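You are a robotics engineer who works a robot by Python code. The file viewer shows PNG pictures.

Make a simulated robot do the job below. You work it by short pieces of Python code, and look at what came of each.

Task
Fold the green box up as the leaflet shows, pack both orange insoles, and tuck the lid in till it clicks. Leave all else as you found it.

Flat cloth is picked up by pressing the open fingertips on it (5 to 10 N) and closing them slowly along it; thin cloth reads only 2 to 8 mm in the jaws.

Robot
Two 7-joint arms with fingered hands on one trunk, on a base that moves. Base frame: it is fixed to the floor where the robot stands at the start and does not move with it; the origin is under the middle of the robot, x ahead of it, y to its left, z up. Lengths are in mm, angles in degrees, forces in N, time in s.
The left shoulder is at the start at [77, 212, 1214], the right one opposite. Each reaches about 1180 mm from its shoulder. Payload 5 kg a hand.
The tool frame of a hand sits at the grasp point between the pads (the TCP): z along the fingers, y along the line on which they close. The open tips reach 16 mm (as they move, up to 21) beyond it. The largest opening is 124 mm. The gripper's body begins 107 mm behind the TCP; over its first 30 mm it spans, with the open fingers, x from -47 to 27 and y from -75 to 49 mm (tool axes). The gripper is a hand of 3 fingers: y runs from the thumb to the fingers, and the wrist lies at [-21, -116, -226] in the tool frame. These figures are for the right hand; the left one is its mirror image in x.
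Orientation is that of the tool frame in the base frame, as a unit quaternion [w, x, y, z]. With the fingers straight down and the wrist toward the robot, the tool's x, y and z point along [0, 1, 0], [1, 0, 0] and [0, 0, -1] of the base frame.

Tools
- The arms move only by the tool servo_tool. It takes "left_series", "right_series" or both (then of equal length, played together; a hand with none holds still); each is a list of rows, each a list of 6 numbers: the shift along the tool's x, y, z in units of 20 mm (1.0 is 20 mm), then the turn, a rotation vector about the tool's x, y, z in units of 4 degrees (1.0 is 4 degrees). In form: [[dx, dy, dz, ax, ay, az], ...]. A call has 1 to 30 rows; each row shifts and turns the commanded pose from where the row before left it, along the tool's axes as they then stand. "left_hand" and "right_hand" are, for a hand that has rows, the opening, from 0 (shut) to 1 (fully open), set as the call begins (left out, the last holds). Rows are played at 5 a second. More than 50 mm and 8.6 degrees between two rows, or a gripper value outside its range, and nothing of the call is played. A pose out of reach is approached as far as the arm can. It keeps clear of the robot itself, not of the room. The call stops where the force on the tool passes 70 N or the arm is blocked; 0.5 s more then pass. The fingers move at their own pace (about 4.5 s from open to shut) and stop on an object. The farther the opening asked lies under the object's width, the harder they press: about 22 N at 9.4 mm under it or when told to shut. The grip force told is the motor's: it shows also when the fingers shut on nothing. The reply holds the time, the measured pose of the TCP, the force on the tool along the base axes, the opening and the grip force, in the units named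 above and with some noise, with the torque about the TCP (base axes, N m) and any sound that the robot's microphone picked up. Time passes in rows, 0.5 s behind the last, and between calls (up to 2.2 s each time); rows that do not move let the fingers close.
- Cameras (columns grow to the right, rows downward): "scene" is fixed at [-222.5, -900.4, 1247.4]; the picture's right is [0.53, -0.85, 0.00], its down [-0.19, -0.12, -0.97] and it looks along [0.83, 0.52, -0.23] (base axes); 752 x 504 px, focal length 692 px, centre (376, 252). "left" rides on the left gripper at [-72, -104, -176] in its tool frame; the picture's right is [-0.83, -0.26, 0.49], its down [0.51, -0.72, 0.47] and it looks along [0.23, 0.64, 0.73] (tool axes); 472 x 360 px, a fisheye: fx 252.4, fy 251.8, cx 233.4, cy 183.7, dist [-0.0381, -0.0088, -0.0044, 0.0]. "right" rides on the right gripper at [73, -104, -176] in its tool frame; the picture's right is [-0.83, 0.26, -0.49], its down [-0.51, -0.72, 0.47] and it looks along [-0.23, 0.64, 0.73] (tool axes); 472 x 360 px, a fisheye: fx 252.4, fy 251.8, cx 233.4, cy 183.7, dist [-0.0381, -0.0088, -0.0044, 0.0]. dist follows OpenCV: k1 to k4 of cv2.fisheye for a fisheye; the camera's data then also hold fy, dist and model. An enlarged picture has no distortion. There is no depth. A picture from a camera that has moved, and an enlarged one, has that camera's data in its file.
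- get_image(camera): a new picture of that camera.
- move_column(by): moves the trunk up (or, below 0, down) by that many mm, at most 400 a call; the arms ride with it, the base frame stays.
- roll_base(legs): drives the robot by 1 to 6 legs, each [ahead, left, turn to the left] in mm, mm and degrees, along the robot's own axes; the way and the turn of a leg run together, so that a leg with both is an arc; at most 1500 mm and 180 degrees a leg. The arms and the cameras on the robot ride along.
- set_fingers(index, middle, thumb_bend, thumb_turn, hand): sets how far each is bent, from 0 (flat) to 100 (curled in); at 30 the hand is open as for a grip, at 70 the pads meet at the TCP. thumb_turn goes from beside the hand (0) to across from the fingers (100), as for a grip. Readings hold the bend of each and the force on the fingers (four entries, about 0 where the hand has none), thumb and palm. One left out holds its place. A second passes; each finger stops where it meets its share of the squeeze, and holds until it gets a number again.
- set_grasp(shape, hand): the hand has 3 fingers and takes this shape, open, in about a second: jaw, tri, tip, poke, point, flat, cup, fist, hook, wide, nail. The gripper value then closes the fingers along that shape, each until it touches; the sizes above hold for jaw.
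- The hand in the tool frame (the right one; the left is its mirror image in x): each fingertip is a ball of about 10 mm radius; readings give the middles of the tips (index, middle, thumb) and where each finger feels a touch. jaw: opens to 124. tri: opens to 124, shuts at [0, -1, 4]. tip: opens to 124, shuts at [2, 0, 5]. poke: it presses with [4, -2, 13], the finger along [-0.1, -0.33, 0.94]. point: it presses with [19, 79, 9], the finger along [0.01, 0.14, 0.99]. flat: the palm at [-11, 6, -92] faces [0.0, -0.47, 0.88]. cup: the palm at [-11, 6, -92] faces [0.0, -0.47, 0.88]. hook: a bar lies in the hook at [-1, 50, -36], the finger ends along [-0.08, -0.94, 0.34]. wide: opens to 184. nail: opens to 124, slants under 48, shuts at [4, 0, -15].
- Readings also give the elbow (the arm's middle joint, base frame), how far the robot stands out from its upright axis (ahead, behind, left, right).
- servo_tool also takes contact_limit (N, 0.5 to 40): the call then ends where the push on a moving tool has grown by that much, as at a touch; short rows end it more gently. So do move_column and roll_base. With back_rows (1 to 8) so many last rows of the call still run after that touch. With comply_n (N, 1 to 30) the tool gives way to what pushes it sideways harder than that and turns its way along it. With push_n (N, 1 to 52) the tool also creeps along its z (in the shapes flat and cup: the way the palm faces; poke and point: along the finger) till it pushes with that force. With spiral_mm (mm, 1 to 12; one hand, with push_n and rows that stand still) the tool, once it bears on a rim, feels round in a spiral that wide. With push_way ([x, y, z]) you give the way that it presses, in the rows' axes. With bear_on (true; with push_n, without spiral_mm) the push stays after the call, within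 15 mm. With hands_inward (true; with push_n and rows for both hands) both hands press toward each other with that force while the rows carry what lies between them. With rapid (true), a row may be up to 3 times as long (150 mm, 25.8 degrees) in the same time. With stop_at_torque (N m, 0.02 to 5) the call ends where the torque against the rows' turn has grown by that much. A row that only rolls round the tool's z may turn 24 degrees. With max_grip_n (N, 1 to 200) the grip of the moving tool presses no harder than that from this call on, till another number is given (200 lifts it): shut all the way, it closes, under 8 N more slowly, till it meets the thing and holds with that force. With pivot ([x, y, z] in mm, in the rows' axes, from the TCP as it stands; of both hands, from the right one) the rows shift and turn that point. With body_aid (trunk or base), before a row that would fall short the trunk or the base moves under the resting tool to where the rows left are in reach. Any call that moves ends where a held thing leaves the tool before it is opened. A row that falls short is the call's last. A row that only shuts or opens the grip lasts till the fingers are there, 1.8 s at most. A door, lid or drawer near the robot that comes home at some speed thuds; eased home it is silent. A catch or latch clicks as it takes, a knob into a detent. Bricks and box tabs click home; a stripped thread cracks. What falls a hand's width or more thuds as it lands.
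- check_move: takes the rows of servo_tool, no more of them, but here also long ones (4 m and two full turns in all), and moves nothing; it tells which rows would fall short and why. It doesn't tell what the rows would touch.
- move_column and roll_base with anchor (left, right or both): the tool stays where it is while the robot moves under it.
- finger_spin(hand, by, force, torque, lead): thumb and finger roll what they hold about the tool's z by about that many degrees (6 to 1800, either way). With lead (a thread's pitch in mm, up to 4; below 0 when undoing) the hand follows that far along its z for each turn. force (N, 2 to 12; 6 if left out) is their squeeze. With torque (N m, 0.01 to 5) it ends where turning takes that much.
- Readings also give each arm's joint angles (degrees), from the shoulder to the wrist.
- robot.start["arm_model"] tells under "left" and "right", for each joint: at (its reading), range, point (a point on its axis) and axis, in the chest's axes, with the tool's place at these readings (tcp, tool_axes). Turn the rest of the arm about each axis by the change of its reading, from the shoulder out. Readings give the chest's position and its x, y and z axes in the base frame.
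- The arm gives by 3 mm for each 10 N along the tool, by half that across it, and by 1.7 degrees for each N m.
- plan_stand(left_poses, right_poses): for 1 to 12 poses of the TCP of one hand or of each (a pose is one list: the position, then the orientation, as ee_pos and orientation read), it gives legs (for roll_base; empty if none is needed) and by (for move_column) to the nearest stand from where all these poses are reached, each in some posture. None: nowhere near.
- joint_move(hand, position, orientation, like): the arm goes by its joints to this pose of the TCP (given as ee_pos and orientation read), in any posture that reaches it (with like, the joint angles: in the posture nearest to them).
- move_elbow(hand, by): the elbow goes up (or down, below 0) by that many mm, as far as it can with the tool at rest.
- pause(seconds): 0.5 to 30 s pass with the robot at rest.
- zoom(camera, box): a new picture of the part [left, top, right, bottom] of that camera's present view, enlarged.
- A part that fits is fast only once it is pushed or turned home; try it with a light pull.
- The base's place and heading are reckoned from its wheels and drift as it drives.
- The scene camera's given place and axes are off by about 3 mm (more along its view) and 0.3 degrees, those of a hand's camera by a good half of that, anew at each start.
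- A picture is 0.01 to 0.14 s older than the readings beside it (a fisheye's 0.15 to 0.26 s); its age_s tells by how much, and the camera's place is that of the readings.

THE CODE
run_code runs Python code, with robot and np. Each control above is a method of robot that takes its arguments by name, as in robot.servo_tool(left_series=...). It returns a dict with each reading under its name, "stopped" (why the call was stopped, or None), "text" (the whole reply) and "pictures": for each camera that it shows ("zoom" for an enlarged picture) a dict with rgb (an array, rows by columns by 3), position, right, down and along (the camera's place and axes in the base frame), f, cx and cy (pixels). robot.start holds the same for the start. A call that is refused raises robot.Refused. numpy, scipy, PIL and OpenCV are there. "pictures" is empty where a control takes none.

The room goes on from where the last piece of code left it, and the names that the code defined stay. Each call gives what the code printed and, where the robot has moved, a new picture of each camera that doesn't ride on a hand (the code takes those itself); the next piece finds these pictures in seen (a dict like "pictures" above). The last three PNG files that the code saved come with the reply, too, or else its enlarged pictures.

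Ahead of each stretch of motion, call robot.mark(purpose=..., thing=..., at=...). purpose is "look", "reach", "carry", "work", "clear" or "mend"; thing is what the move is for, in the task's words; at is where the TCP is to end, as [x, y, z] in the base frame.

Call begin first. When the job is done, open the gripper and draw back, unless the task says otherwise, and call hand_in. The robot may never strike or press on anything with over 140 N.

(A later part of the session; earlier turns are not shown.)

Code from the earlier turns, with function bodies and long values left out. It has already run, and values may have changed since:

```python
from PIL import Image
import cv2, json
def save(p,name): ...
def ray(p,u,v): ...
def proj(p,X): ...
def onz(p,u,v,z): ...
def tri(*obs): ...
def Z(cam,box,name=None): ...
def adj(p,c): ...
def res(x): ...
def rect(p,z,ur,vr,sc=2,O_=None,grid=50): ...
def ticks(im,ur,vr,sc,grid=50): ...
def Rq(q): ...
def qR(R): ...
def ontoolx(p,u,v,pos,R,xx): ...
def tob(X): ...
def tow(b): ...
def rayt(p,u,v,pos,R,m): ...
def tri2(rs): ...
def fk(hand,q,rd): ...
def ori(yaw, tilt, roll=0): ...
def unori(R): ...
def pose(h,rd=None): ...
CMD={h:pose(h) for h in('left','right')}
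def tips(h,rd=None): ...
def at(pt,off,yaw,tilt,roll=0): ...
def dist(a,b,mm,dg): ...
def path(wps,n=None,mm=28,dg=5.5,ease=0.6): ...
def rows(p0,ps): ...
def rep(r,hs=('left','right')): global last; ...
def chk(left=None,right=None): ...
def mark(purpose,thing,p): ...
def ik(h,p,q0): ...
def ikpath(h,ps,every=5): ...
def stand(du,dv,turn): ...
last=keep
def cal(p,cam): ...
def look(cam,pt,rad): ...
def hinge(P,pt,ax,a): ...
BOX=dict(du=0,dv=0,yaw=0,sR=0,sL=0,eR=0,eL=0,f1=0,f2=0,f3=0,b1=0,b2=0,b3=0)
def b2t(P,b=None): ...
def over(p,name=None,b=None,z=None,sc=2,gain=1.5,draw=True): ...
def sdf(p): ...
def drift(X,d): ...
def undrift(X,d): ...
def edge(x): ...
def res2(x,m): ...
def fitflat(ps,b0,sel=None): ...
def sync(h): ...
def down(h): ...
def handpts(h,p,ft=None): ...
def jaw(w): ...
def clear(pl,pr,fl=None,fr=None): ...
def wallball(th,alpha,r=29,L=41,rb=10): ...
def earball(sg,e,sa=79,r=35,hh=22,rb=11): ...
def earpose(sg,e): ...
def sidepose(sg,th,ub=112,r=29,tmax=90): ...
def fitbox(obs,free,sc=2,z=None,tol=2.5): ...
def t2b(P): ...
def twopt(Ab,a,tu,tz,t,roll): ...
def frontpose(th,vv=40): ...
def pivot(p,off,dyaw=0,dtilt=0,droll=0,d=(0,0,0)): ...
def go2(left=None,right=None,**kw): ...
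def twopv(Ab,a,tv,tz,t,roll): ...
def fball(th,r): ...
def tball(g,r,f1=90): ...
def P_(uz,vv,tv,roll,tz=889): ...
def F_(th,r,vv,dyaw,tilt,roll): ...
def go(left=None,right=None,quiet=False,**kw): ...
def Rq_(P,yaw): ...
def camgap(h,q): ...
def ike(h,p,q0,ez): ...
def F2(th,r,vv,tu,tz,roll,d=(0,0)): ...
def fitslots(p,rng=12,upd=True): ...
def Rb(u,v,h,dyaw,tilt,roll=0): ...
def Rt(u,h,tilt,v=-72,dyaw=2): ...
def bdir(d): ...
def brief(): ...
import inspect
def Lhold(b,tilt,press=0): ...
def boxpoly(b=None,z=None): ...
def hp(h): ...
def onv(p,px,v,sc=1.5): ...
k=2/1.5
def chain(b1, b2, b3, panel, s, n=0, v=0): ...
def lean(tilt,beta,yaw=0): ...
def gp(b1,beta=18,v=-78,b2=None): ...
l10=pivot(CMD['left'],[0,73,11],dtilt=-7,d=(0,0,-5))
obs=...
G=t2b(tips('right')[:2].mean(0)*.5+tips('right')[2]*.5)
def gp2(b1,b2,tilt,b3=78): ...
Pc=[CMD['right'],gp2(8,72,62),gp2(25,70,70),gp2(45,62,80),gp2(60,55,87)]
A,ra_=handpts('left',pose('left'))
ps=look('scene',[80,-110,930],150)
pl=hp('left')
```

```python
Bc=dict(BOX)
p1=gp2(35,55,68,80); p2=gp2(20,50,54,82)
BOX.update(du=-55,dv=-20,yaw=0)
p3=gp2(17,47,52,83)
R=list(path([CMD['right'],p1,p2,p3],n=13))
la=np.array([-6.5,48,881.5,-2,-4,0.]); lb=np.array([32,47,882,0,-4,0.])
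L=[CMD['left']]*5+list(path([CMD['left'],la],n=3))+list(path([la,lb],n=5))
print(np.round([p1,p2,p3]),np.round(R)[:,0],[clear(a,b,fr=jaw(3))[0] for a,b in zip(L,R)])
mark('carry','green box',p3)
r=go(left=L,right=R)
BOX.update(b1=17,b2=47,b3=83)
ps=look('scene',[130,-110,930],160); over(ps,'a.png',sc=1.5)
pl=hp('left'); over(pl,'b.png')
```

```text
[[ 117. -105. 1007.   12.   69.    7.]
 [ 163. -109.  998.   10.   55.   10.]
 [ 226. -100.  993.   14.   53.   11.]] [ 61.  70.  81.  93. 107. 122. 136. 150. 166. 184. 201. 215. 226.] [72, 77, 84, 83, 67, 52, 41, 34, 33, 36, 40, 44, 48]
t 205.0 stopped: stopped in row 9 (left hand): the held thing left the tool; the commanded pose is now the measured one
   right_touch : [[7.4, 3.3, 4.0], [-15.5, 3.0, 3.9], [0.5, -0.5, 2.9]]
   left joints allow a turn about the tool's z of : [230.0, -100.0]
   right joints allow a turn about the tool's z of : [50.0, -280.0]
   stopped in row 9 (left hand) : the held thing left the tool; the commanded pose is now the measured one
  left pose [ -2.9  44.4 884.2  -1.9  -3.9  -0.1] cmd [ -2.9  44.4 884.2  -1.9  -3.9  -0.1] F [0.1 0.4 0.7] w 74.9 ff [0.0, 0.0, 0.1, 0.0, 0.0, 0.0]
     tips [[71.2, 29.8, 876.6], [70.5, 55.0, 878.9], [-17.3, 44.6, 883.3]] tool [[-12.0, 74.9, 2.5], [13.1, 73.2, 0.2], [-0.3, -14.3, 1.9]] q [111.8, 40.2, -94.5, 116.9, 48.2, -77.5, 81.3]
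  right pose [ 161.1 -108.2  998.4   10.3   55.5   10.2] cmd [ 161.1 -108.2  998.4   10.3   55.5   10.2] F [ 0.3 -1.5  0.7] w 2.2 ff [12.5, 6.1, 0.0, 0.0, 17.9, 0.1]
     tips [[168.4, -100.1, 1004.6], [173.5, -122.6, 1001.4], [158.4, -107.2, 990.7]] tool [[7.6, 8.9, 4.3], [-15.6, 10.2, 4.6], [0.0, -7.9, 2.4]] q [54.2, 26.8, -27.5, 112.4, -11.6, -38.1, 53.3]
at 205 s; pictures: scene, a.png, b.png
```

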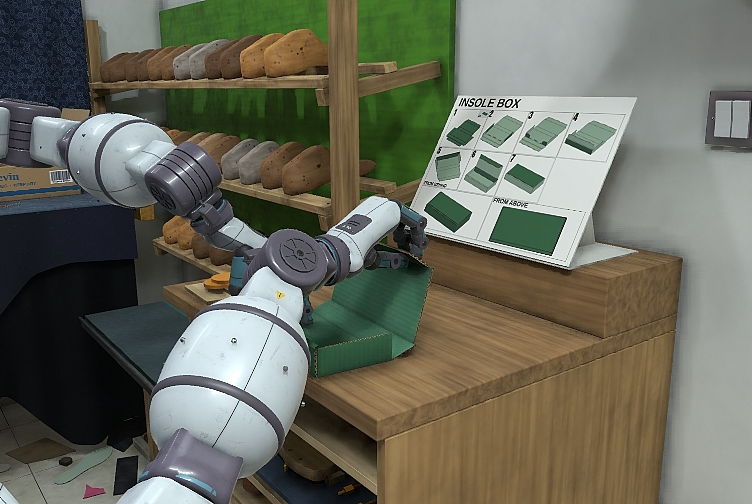

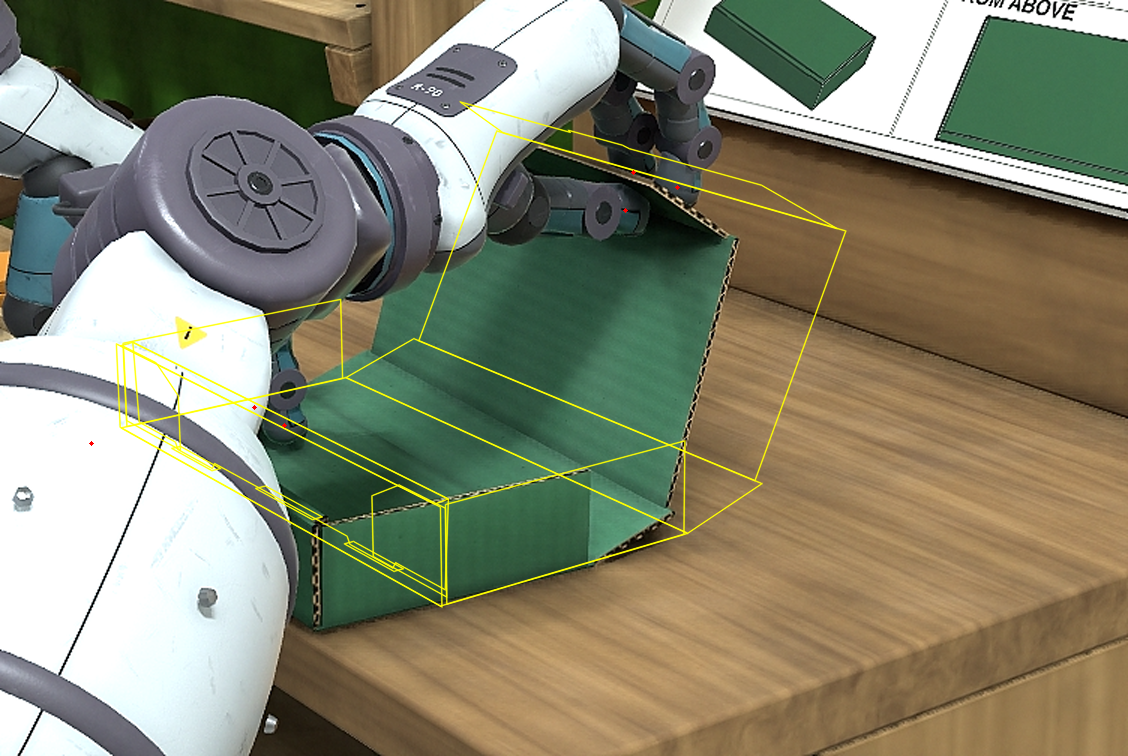

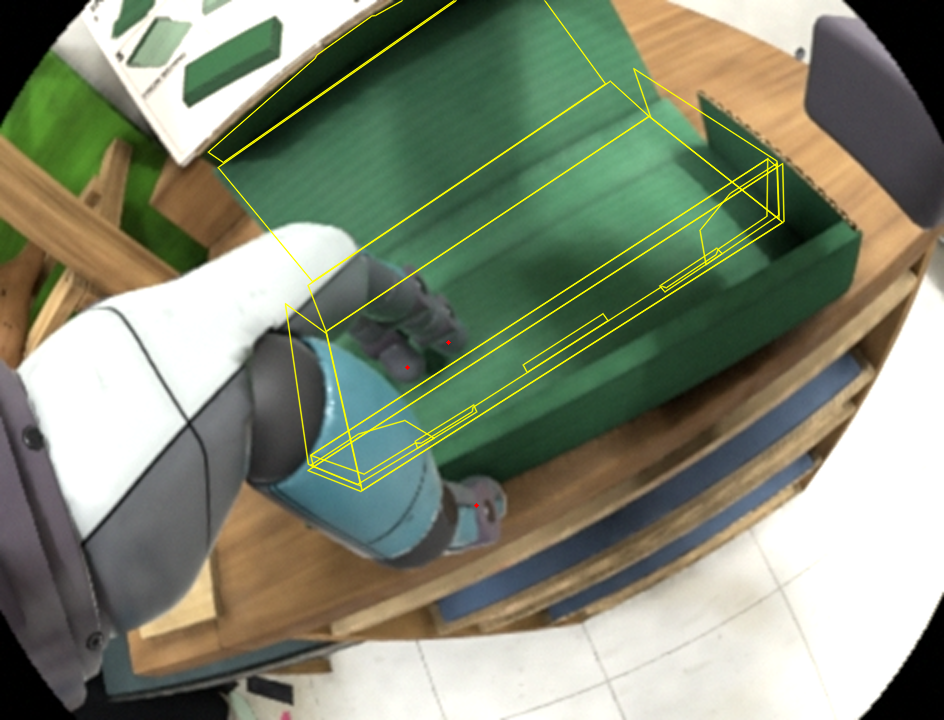

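```python
p3=gp2(21,51,56,80)-np.array([0,0,1.5,0,0,0]); lb=np.array([34,46,885,0,-4,0.])
mark('carry','green box',p3)
r=go2(left=path([CMD['left'],lb],n=5),right=path([CMD['right'],p3],n=5))
BOX.update(b1=21,b2=51,b3=75)
ps=look('scene',[130,-110,930],160); over(ps,'a.png',sc=1.5)
pl=hp('left'); over(pl,'b.png')
pr=hp('right'); over(pr,'c.png')
```

```text
t 206.4 stopped: None
   left_touch : [None, None, [-3.4, -2.6, 0.4]]
   right_touch : [[8.4, 4.2, 3.8], [-16.0, 2.3, 3.0], [0.1, 0.0, 3.0]]
   left joints allow a turn about the tool's z of : [230.0, -100.0]
   right joints allow a turn about the tool's z of : [60.0, -300.0]
t 206.4 stopped: None
   left_touch : [None, None, [-3.4, -2.6, 0.4]]
   right_touch : [[8.4, 4.2, 3.8], [-16.0, 2.3, 3.0], [0.1, 0.0, 3.0]]
   left joints allow a turn about the tool's z of : [230.0, -100.0]
   right joints allow a turn about the tool's z of : [60.0, -300.0]
  left pose [ 33.3  46.8 885.8  -0.2  -4.3  -0.1] cmd [ 34.  46. 885.   0.  -4.   0.] F [-0.7  0.5  0.2] w 64.3 ff [0.0, 0.0, 0.1, 0.0, 0.6, 0.1]
     tips [[98.1, 37.2, 875.6], [104.8, 61.6, 876.8], [20.5, 43.9, 886.3]] tool [[-9.3, 65.4, 5.4], [15.1, 71.9, 3.6], [-2.9, -12.8, 0.5]] q [111.6, 38.5, -93.3, 111.4, 49.5, -76.8, 79.2]
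  right pose [ 209.6 -100.1  996.3   14.9   57.1    9.9] cmd [ 209.1 -100.2  998.1   15.1   57.3   10. ] F [-0.1 -0.5 -0.1] w 1.6 ff [12.1, 6.0, 0.0, 0.1, 17.7, 0.0]
     tips [[216.0, -91.6, 1002.7], [222.9, -113.6, 999.6], [207.1, -99.9, 989.3]] tool [[7.6, 8.9, 4.3], [-15.6, 10.2, 4.6], [-0.3, -7.2, 1.9]] q [59.4, 26.9, -29.7, 103.4, -7.2, -29.2, 52.3]
at 206 s; pictures: scene, a.png, b.png, c.png
```

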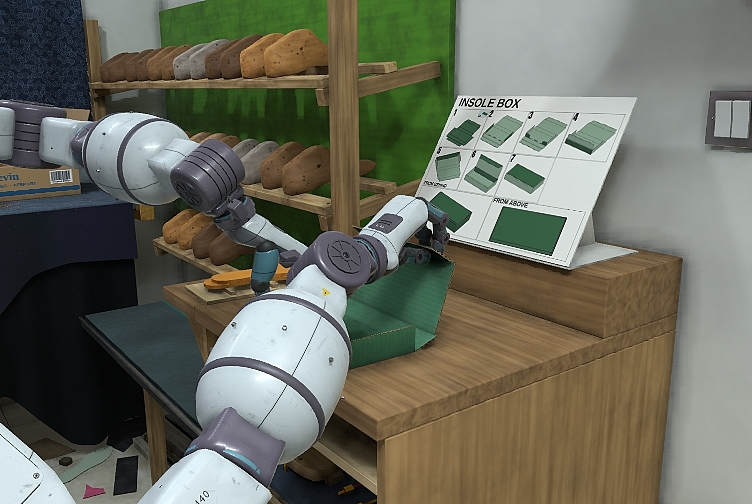

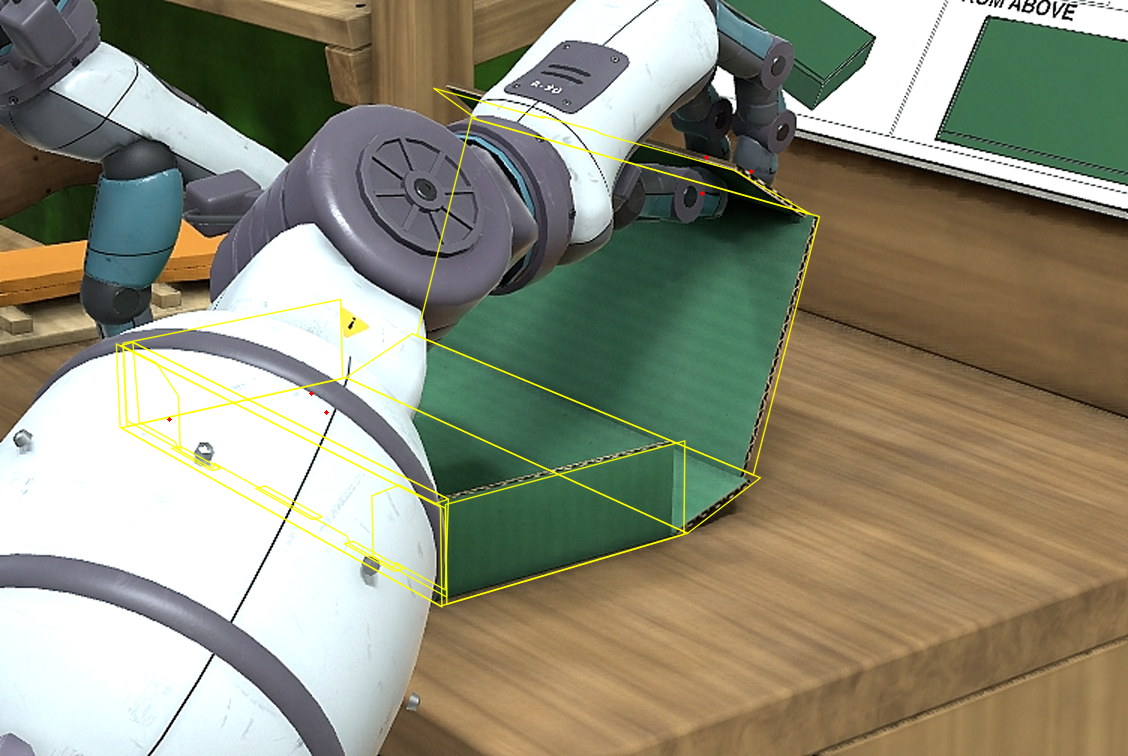

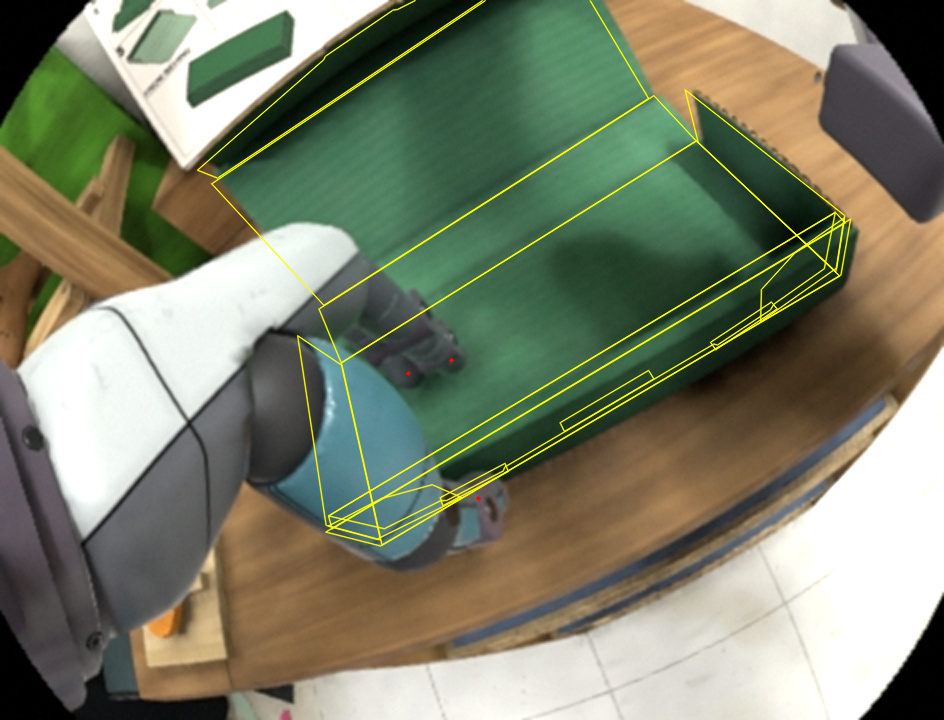

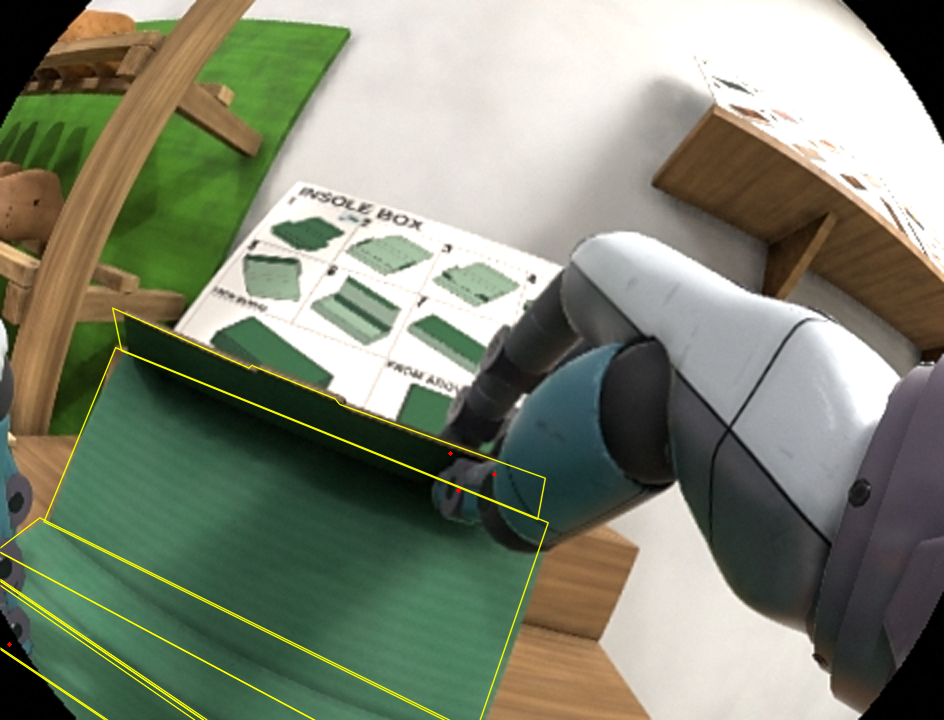

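```python
lh1=np.array([32,50,945,-3,-3,0.]); lh2=np.array([70,190,985,-45,0,0.]); lh3=np.array([125,308,955,-90,0,0.])
r1=CMD['right']+np.array([-25,-60,8,0,-4,0]); r2=np.array([140,-215,985,4,25,32.]); r3=np.array([110,-205,925,0,0,45.])
L=path([CMD['left'],lh1,lh2,lh3],n=22); R=path([CMD['right'],r1,r2,r3],n=22)
chk(L,R)
for h,PP in(('left',L),('right',list(R)+[np.array([110,-112,875,0,0,45.])]*3)):
    q=last[h+'_joint angles']
    for i,p in enumerate(PP):
        q,e=ik(h,p,q)
        if i%3==0: print(h,q.round(0),round(e,1),round(camgap(h,q)),tob(fk(h,q,last)[2][3]).round(0),tob(fk(h,q,last)[2][5]).round(0))
print([clear(a,b,fr=jaw(184))[0] for a,b in zip(L,R)])
```

```text
every row is in reach
left fingertips at the last pose, as now bent (base frame): [[744.0, -46.0, 950.0], [764.0, -60.0, 951.0], [778.0, 24.0, 953.0]]
right fingertips at the last pose, as now bent (base frame): [[591.0, -459.0, 927.0], [585.0, -475.0, 910.0], [572.0, -459.0, 922.0]]
left [112.  39. -93. 112.  50. -78.  79.] 0.0 114 [-220.  482. 1170.] [ -67.   68. 1131.]
left [116.  40. -91. 114.  54. -78.  75.] 0.0 112 [-225.  492. 1194.] [ -71.   77. 1177.]
left [117.  46. -90. 114.  58. -70.  61.] 0.0 107 [-254.  530. 1204.] [ -61.  131. 1197.]
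left [117.  54. -88. 109.  73. -57.  27.] 0.0 88 [-303.  579. 1206.] [ -26.  234. 1209.]
left [114.  57. -84. 100.  94. -56. -10.] 0.0 61 [-321.  593. 1196.] [  23.  315. 1210.]
left [111.  55. -80.  89. 108. -63. -39.] 0.0 33 [-313.  586. 1182.] [  74.  371. 1203.]
left [110.  52. -78.  78. 115. -73. -59.] 0.0 10 [-294.  568. 1172.] [ 118.  406. 1192.]
left [109.  49. -78.  71. 117. -79. -71.] 0.0 -9 [-278.  552. 1166.] [ 146.  424. 1181.]
right [ 59.  28. -29. 105.  -6. -29.  52.] 0.0 98 [-379. -421.  860.] [ -31. -199. 1021.]
right [ 59.  34. -30. 107.  -1. -31.  53.] 0.0 99 [-392. -467.  883.] [ -45. -239. 1036.]
right [ 60.  41. -31. 110.   8. -35.  53.] 0.0 100 [-401. -509.  913.] [ -57. -269. 1058.]
right [ 62.  45. -31. 111.  21. -43.  56.] 0.0 103 [-404. -536.  940.] [ -62. -295. 1086.]
right [ 64.  48. -31. 110.  37. -47.  58.] 0.0 104 [-406. -554.  962.] [ -55. -325. 1104.]
right [ 66.  50. -32. 107.  53. -48.  54.] 0.0 103 [-406. -564.  975.] [ -40. -350. 1103.]
right [ 66.  50. -33. 102.  67. -50.  46.] 0.0 100 [-404. -563.  976.] [ -21. -370. 1086.]
right [ 66.  49. -33.  99.  75. -51.  41.] 0.0 97 [-400. -557.  972.] [  -6. -380. 1069.]
right [ 65.  41. -37. 100.  63. -50.  48.] 0.0 100 [-379. -508.  929.] [  -6. -287. 1019.]
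[58, 76, 96, 113, 130, 153, 182, 218, 260, 284, 305, 321, 336, 350, 365, 379, 392, 402, 405, 408, 409, 410]
at 206 s; pictures: scene
```

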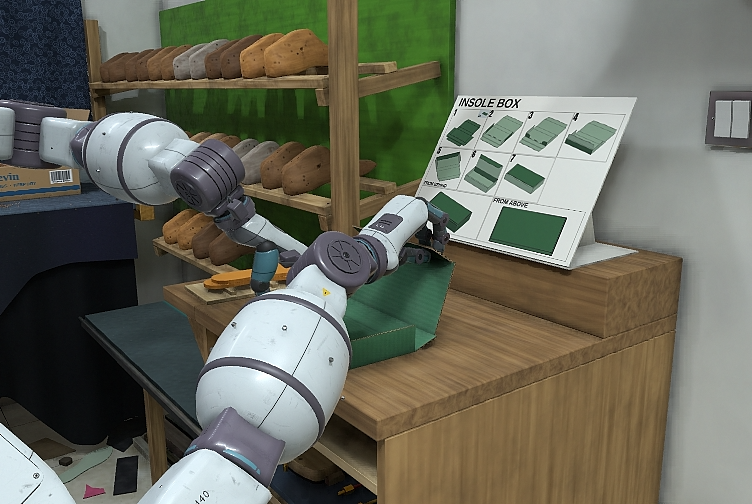

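```python
lh1=np.array([32,52,945,3,-3,0.]); lh2=np.array([70,190,980,45,0,0.]); lh3=np.array([125,308,955,88,0,0.])
L=path([CMD['left'],lh1,lh2,lh3],n=21); R=path([CMD['right'],r1,r2,r3],n=21)
chk(L,R)
q=last['left_joint angles']
for i,p in enumerate(list(L)+[lh3-[0,0,75,0,0,0]]):
    q,e=ik('left',p,q)
    if i%3==0: print(q.round(0),round(e,1),round(camgap('left',q)),tob(fk('left',q,last)[2][3]).round(0),tob(fk('left',q,last)[2][5]).round(0))
print([clear(a,b,fr=jaw(184))[0] for a,b in zip(L,R)]); print(np.round(L[:6]),np.round(R[:8]))
```

```text
every row is in reach
left fingertips at the last pose, as now bent (base frame): [[810.0, 70.0, 949.0], [790.0, 85.0, 950.0], [774.0, 0.0, 953.0]]
right fingertips at the last pose, as now bent (base frame): [[591.0, -460.0, 927.0], [585.0, -475.0, 910.0], [572.0, -459.0, 922.0]]
[112.  39. -93. 112.  50. -78.  80.] 0.0 114 [-219.  481. 1170.] [ -67.   67. 1132.]
[116.  39. -91. 114.  53. -82.  81.] 0.0 114 [-220.  486. 1193.] [ -73.   68. 1178.]
[117.  41. -90. 114.  52. -89.  90.] 0.0 114 [-228.  497. 1202.] [ -71.   82. 1195.]
[117.  43. -90. 111.  53. -99. 102.] 0.0 112 [-237.  510. 1207.] [ -45.  111. 1205.]
[ 117.   43.  -89.  105.   55. -106.  112.] 0.0 109 [-239.  512. 1205.] [  -4.  136. 1205.]
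[ 116.   42.  -88.   98.   57. -111.  120.] 0.0 105 [-235.  507. 1198.] [  42.  161. 1198.]
[ 115.   41.  -88.   91.   58. -114.  127.] 0.0 102 [-229.  498. 1190.] [  82.  183. 1187.]
[ 110.   40.  -89.   86.   56. -110.  131.] 0.0 103 [-227.  489. 1153.] [ 100.  193. 1106.]
[58, 75, 93, 107, 117, 129, 141, 155, 174, 198, 226, 253, 282, 303, 325, 345, 365, 382, 394, 402, 405]
[[ 33.  46. 899.   0.  -4.   0.]
 [ 33.  47. 917.   1.  -4.   0.]
 [ 32.  50. 936.   2.  -3.   0.]
 [ 32.  53. 947.   3.  -3.   0.]
 [ 33.  60. 954.   6.  -3.   0.]
 [ 36.  73. 961.  10.  -2.   0.]] [[ 206. -110. 1000.   15.   57.   10.]
 [ 201. -122. 1002.   15.   56.   10.]
 [ 195. -136. 1004.   15.   56.   10.]
 [ 189. -150. 1005.   15.   55.   10.]
 [ 183. -161. 1006.   15.   53.   10.]
 [ 178. -171. 1006.   15.   51.   11.]
 [ 172. -181. 1004.   14.   48.   12.]
 [ 166. -190. 1003.   12.   45.   15.]]
at 206 s; pictures: scene
```

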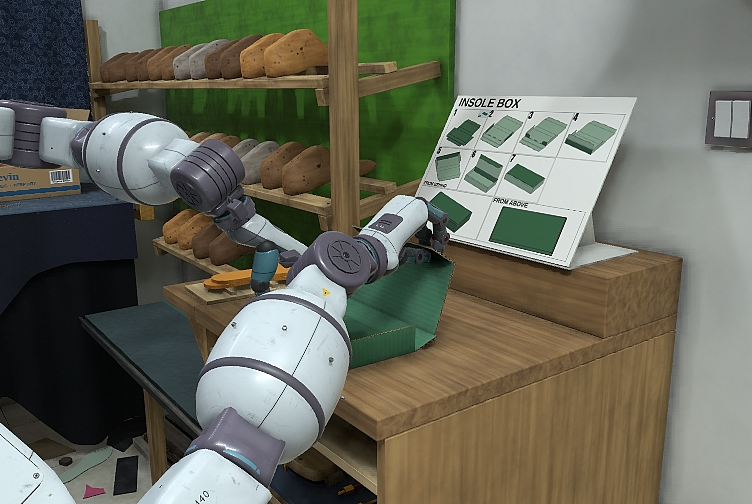

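```python
mark('clear','green box tuck flap',r3)
r=robot.set_grasp(shape='wide',hand='right'); rep(r,('right',))
lh3=np.array([125,308,940,88,0,0.]); lh2=np.array([70,190,970,45,0,0.])
L=path([CMD['left'],lh1,lh2,lh3],n=20); R=path([CMD['right'],r1,r2,r3],n=20)
mark('reach','orange insoles',lh3)
r=go2(left=L,right=R,lh=92/124)
ps=look('scene',[140,310,890],110); over(ps,'a.png',sc=1.5,draw=False,gain=1.1)
pl=hp('left'); over(pl,'b.png',gain=1.1)
pr=hp('right'); over(pr,'c.png')
```

```text
t 207.3 stopped: None
  right pose [209.5 -99.8 997.4  15.   57.1  10.1] cmd [ 209.1 -100.2  998.1   15.1   57.3   10. ] F [-0.5  0.  -0.1] w 175.9 ff [0.1, 0.0, 0.1, 0.1, 0.0, 0.1]
     tips [[249.7, -96.7, 1091.2], [257.1, -119.9, 1085.8], [141.6, -105.2, 923.8]] tool [[9.1, 100.1, -17.6], [-15.8, 99.9, -16.1], [-0.7, -99.1, -15.7]] q [59.4, 26.9, -29.7, 103.5, -7.2, -29.1, 52.3]
t 212.0 stopped: None
   left joints allow a turn about the tool's z of : [280.0, -50.0]
   right joints allow a turn about the tool's z of : [150.0, -180.0]
t 212.0 stopped: None
   left joints allow a turn about the tool's z of : [280.0, -50.0]
   right joints allow a turn about the tool's z of : [150.0, -180.0]
  left pose [124.7 307.7 937.1  87.7  -0.2  -0.2] cmd [125. 308. 940.  88.   0.   0.] F [ 0.2 -0.   0.4] w 92.1 ff [0.0, 0.0, 0.0, 0.1, 0.0, 0.0]
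     tips [[136.1, 364.1, 931.8], [111.1, 364.6, 931.6], [122.3, 250.8, 933.0]] tool [[-9.2, 56.8, 5.1], [15.8, 56.3, 5.3], [0.1, -56.9, 4.3]] q [124.3, 39.4, -104.3, 86.9, 68.6, -105.5, 133.8]
  right pose [ 111.1 -201.9  925.4    0.4    0.5   45.2] cmd [ 110. -205.  925.   -0.    0.   45.] F [-0.2 -0.3 -0.6] w 183.4 ff [0.1, 0.0, 0.1, 0.0, 0.0, 0.1]
     tips [[211.7, -209.1, 945.4], [212.1, -225.9, 927.3], [8.3, -216.8, 938.7]] tool [[8.6, 100.7, -18.9], [-16.1, 101.0, -18.1], [-0.5, -102.7, -20.3]] q [67.6, 49.7, -35.3, 98.3, 76.2, -49.6, 40.6]
at 212 s; pictures: scene, a.png, b.png, c.png
```

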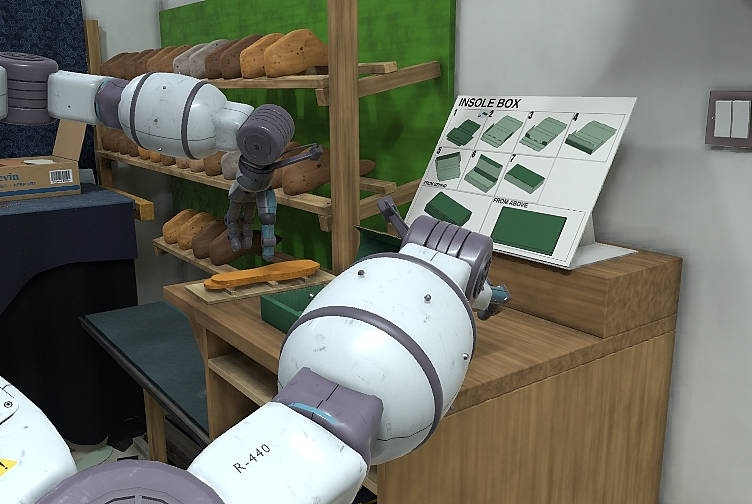

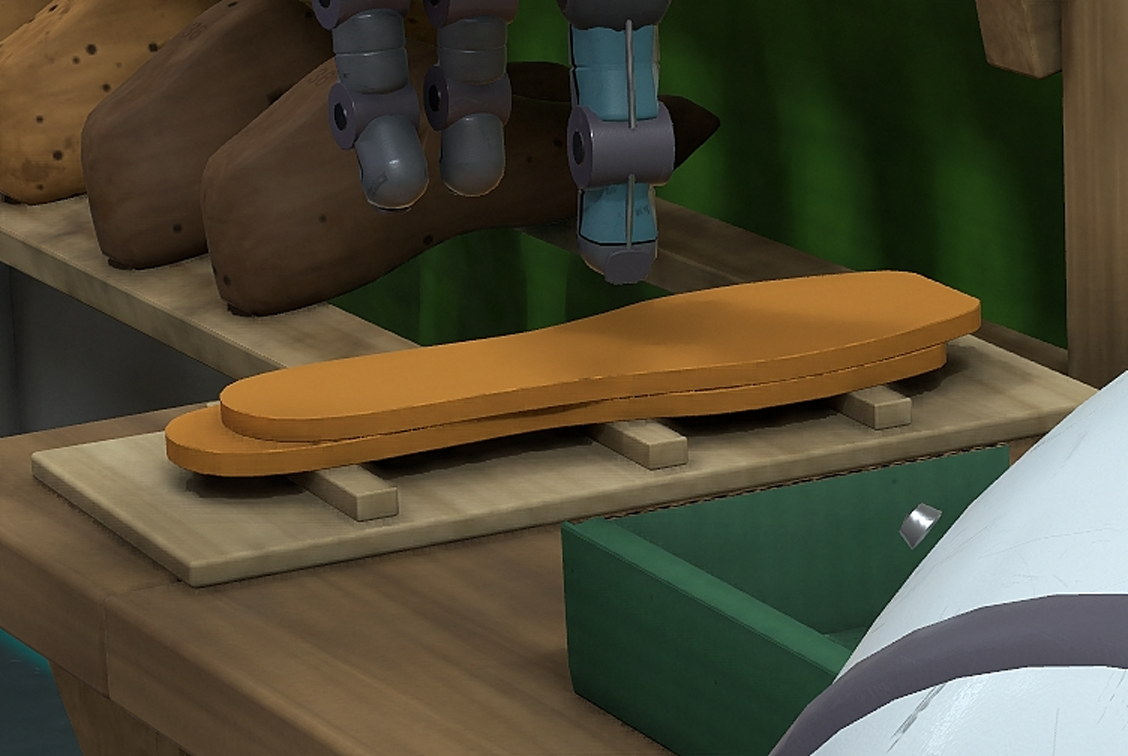

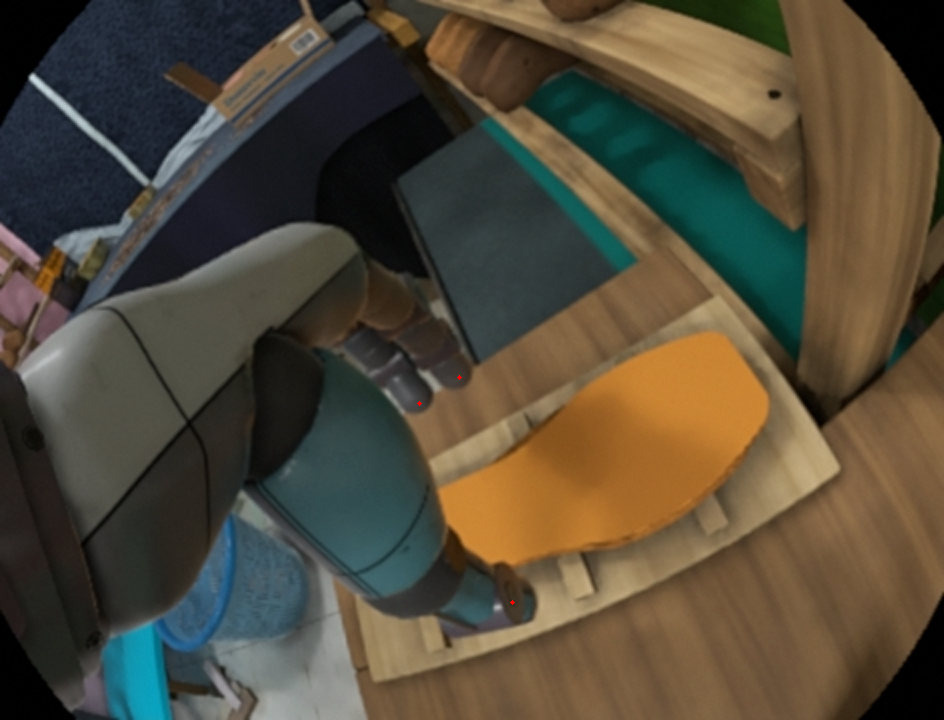

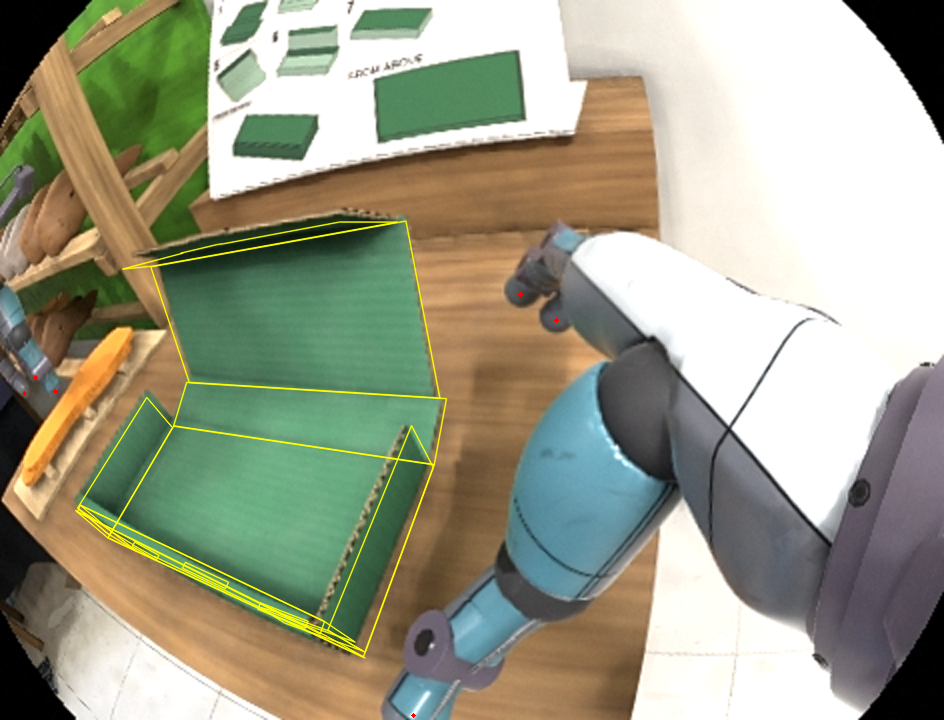

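```python
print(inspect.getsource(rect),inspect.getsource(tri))
zl=look('left',[170,310,880],120); over(zl,'b.png',sc=2,gain=1.1,draw=False); print(zl['rgb'].shape)
zr=look('right',[140,310,880],150); over(zr,'c.png',sc=2,gain=1.0,draw=False)
```

```text
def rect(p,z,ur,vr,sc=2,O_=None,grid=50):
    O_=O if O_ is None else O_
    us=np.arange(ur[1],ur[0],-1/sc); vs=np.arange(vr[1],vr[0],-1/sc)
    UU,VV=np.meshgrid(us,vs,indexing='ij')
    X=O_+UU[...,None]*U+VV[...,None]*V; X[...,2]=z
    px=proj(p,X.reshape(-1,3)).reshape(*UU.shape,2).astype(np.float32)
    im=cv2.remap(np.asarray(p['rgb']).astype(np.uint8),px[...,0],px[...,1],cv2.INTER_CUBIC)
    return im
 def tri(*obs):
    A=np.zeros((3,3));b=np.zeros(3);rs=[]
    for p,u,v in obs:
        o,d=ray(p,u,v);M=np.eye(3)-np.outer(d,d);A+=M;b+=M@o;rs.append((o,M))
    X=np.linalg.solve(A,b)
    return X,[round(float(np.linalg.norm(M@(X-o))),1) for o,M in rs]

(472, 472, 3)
at 212 s; pictures: b.png, c.png
```

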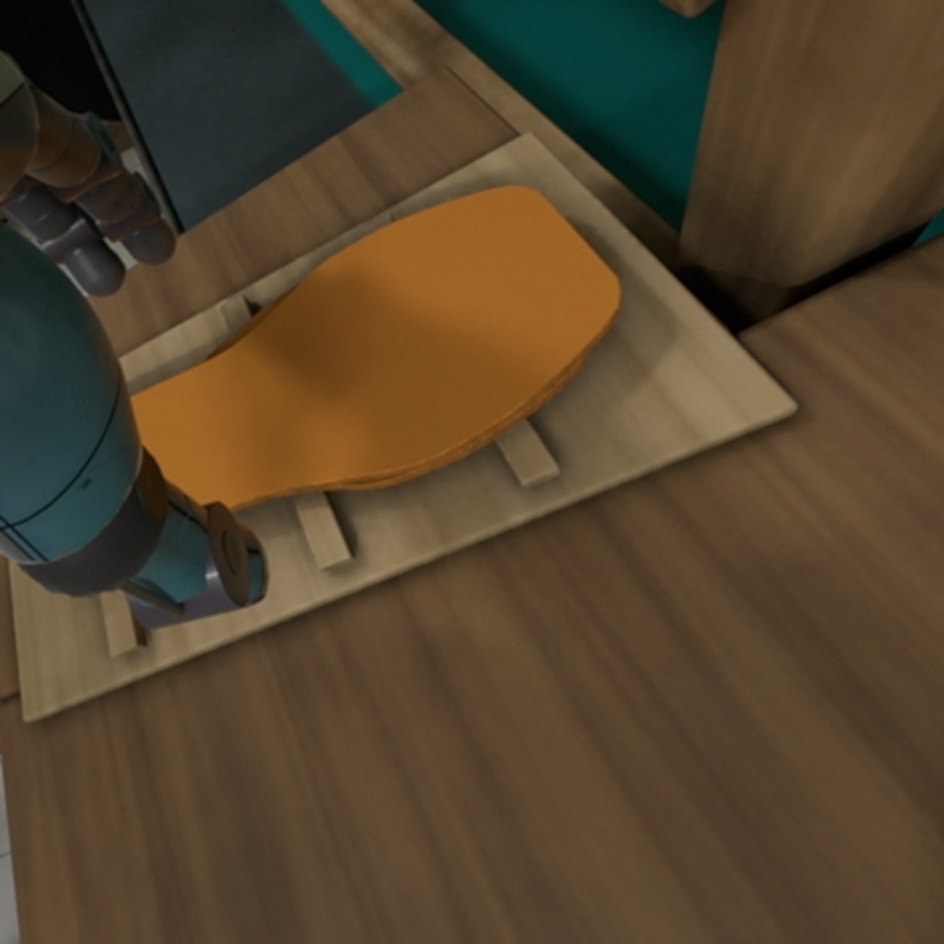

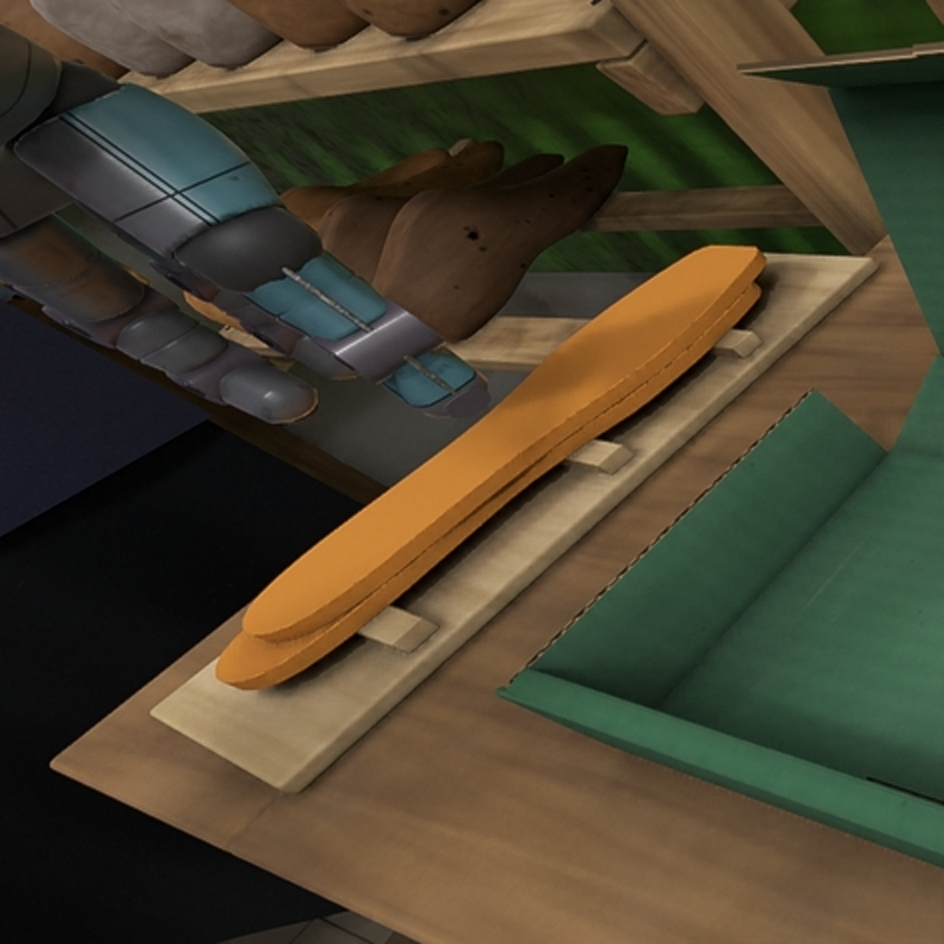

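```python
def T(*o):
    X,e=tri(*[(p,(u+.5)/s-.5,(v+.5)/s-.5) for p,s,u,v in o]);return tob(X).round(1),e
print('mid slat near corner',T((ps,1.5,650,446),(zl,2,320,569),(zr,2,599,465)))
print('mid slat far corner',T((ps,1.5,686,439),(zl,2,351,557),(zr,2,620,446)))
print('near slat',T((ps,1.5,357,495),(zl,2,111,657),(zr,2,394,642)))
print('far slat',T((ps,1.5,876,405),(zl,2,524,486),(zr,2,733,349)))
print('board corner',T((ps,1.5,190,566),(zl,2,25,720),(zr,2,281,787)))
print('toe corner',T((ps,1.5,980,300),(zl,2,620,280),(zr,2,757,249)))
print('heel',T((ps,1.5,219,397),(zr,2,244,628)))
def grid(im,ur,vr,sc):
    im=im.copy()
    for u in range(int(np.ceil(ur[0]/20)*20),ur[1],20):
        y=int((ur[1]-u)*sc);cv2.line(im,(0,y),(im.shape[1],y),(0,255,255),1);cv2.putText(im,str(u),(0,y-2),0,.4,(255,255,255))
    for v in range(int(np.ceil(vr[0]/20)*20),vr[1],20):
        x=int((vr[1]-v)*sc);cv2.line(im,(x,0),(x,im.shape[0]),(0,255,255),1);cv2.putText(im,str(v),(x+2,12),0,.4,(255,255,255))
    return im
ur=(0,280);vr=(250,380)
Image.fromarray(np.hstack([grid(rect(p,z,ur,vr,3),ur,vr,3) for p,z in((zl,886),(ps,886),(ps,880))])).save('a.png')
```

```text
mid slat near corner (array([131. , 252.2, 876.9]), [1.7, 0.7, 2.2])
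mid slat far corner (array([141.8, 251.5, 877.1]), [1.7, 0.5, 1.7])
near slat (array([ 46. , 256.2, 877.6]), [1.8, 1.7, 2.9])
far slat (array([200.9, 248. , 877.4]), [1.9, 0.6, 1.6])
board corner (array([ -3.5, 252. , 868.4]), [1.6, 1.7, 2.7])
toe corner (array([259.3, 284.9, 891.1]), [2.0, 1.1, 1.1])
heel (array([ 38.7, 330.1, 888. ]), [0.4, 0.4])
at 212 s; pictures: a.png
```

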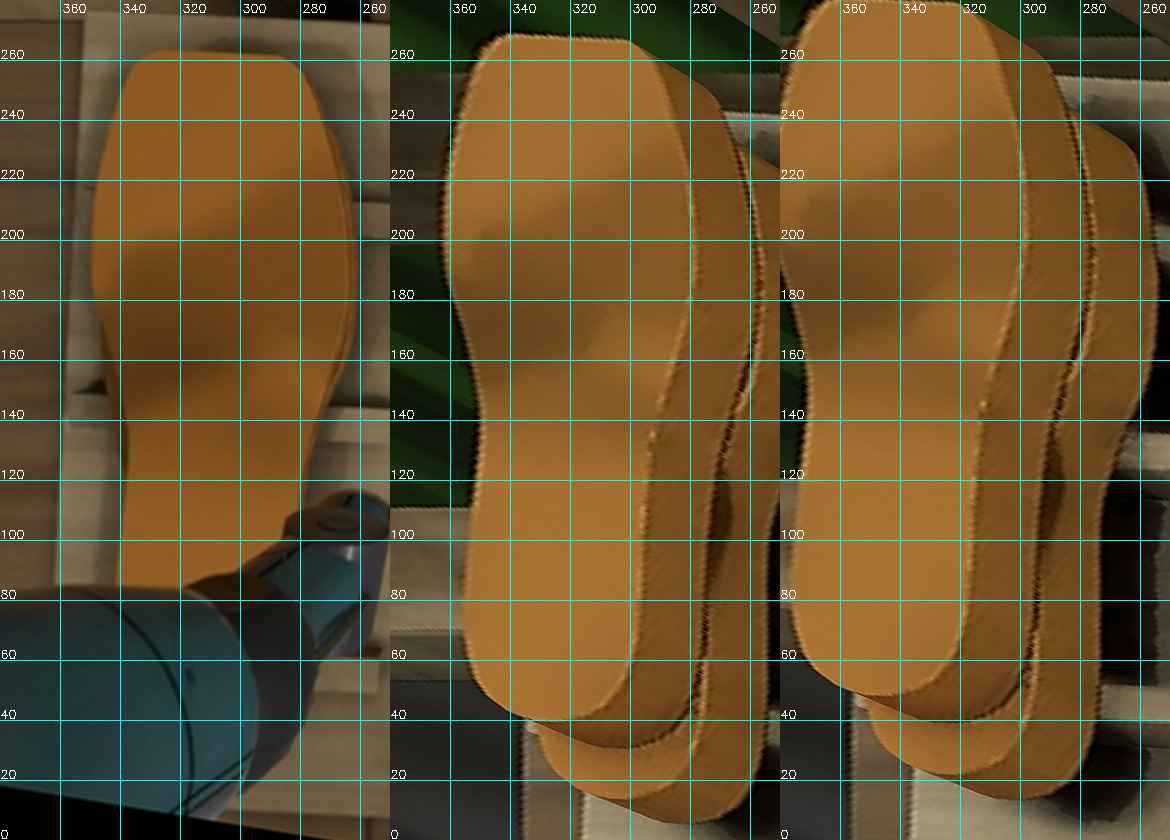

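```python
g1=np.array([108,308,888.3,86,0,0.])
mark('reach','orange insoles',g1)
r=go(left=path([CMD['left'],g1+[3,0,22,0,0,0],g1],n=6),lh=72/124)
ps=look('scene',[140,310,890],110); over(ps,'a.png',sc=1.5,draw=False,gain=1.1)
zl=look('left',[130,310,880],100); over(zl,'b.png',sc=2,gain=1.1,draw=False)
```

```text
t 213.7 stopped: None
   left joints allow a turn about the tool's z of : [290.0, -50.0]
  left pose [106.6 308.2 888.7  86.1  -0.1   0.1] cmd [108.  308.  888.3  86.    0.    0. ] F [-0.2  0.7  0.5] w 71.6 ff [0.1, 0.0, 0.1, 0.1, 0.0, 0.0]
     tips [[118.7, 352.2, 883.1], [94.3, 355.1, 883.7], [103.1, 261.7, 884.9]] tool [[-9.1, 44.7, 5.5], [15.5, 46.0, 4.9], [0.3, -46.6, 3.9]] q [121.5, 40.7, -106.0, 90.1, 66.4, -102.5, 135.9]
  right pose [ 111.3 -202.2  925.6    0.4    0.5   45.2] cmd [ 110. -205.  925.   -0.    0.   45.] F [-0.5 -0.2  1.4] w 183.4 ff [0.0, 0.1, 0.0, 0.0, 0.0, 0.0]
     tips [[211.9, -209.4, 945.6], [212.3, -226.2, 927.5], [8.6, -217.2, 938.9]] tool [[8.6, 100.7, -18.9], [-16.1, 101.0, -18.1], [-0.5, -102.7, -20.3]] q [67.9, 50.0, -35.9, 98.3, 76.4, -49.3, 40.8]
at 214 s; pictures: scene, a.png, b.png
```

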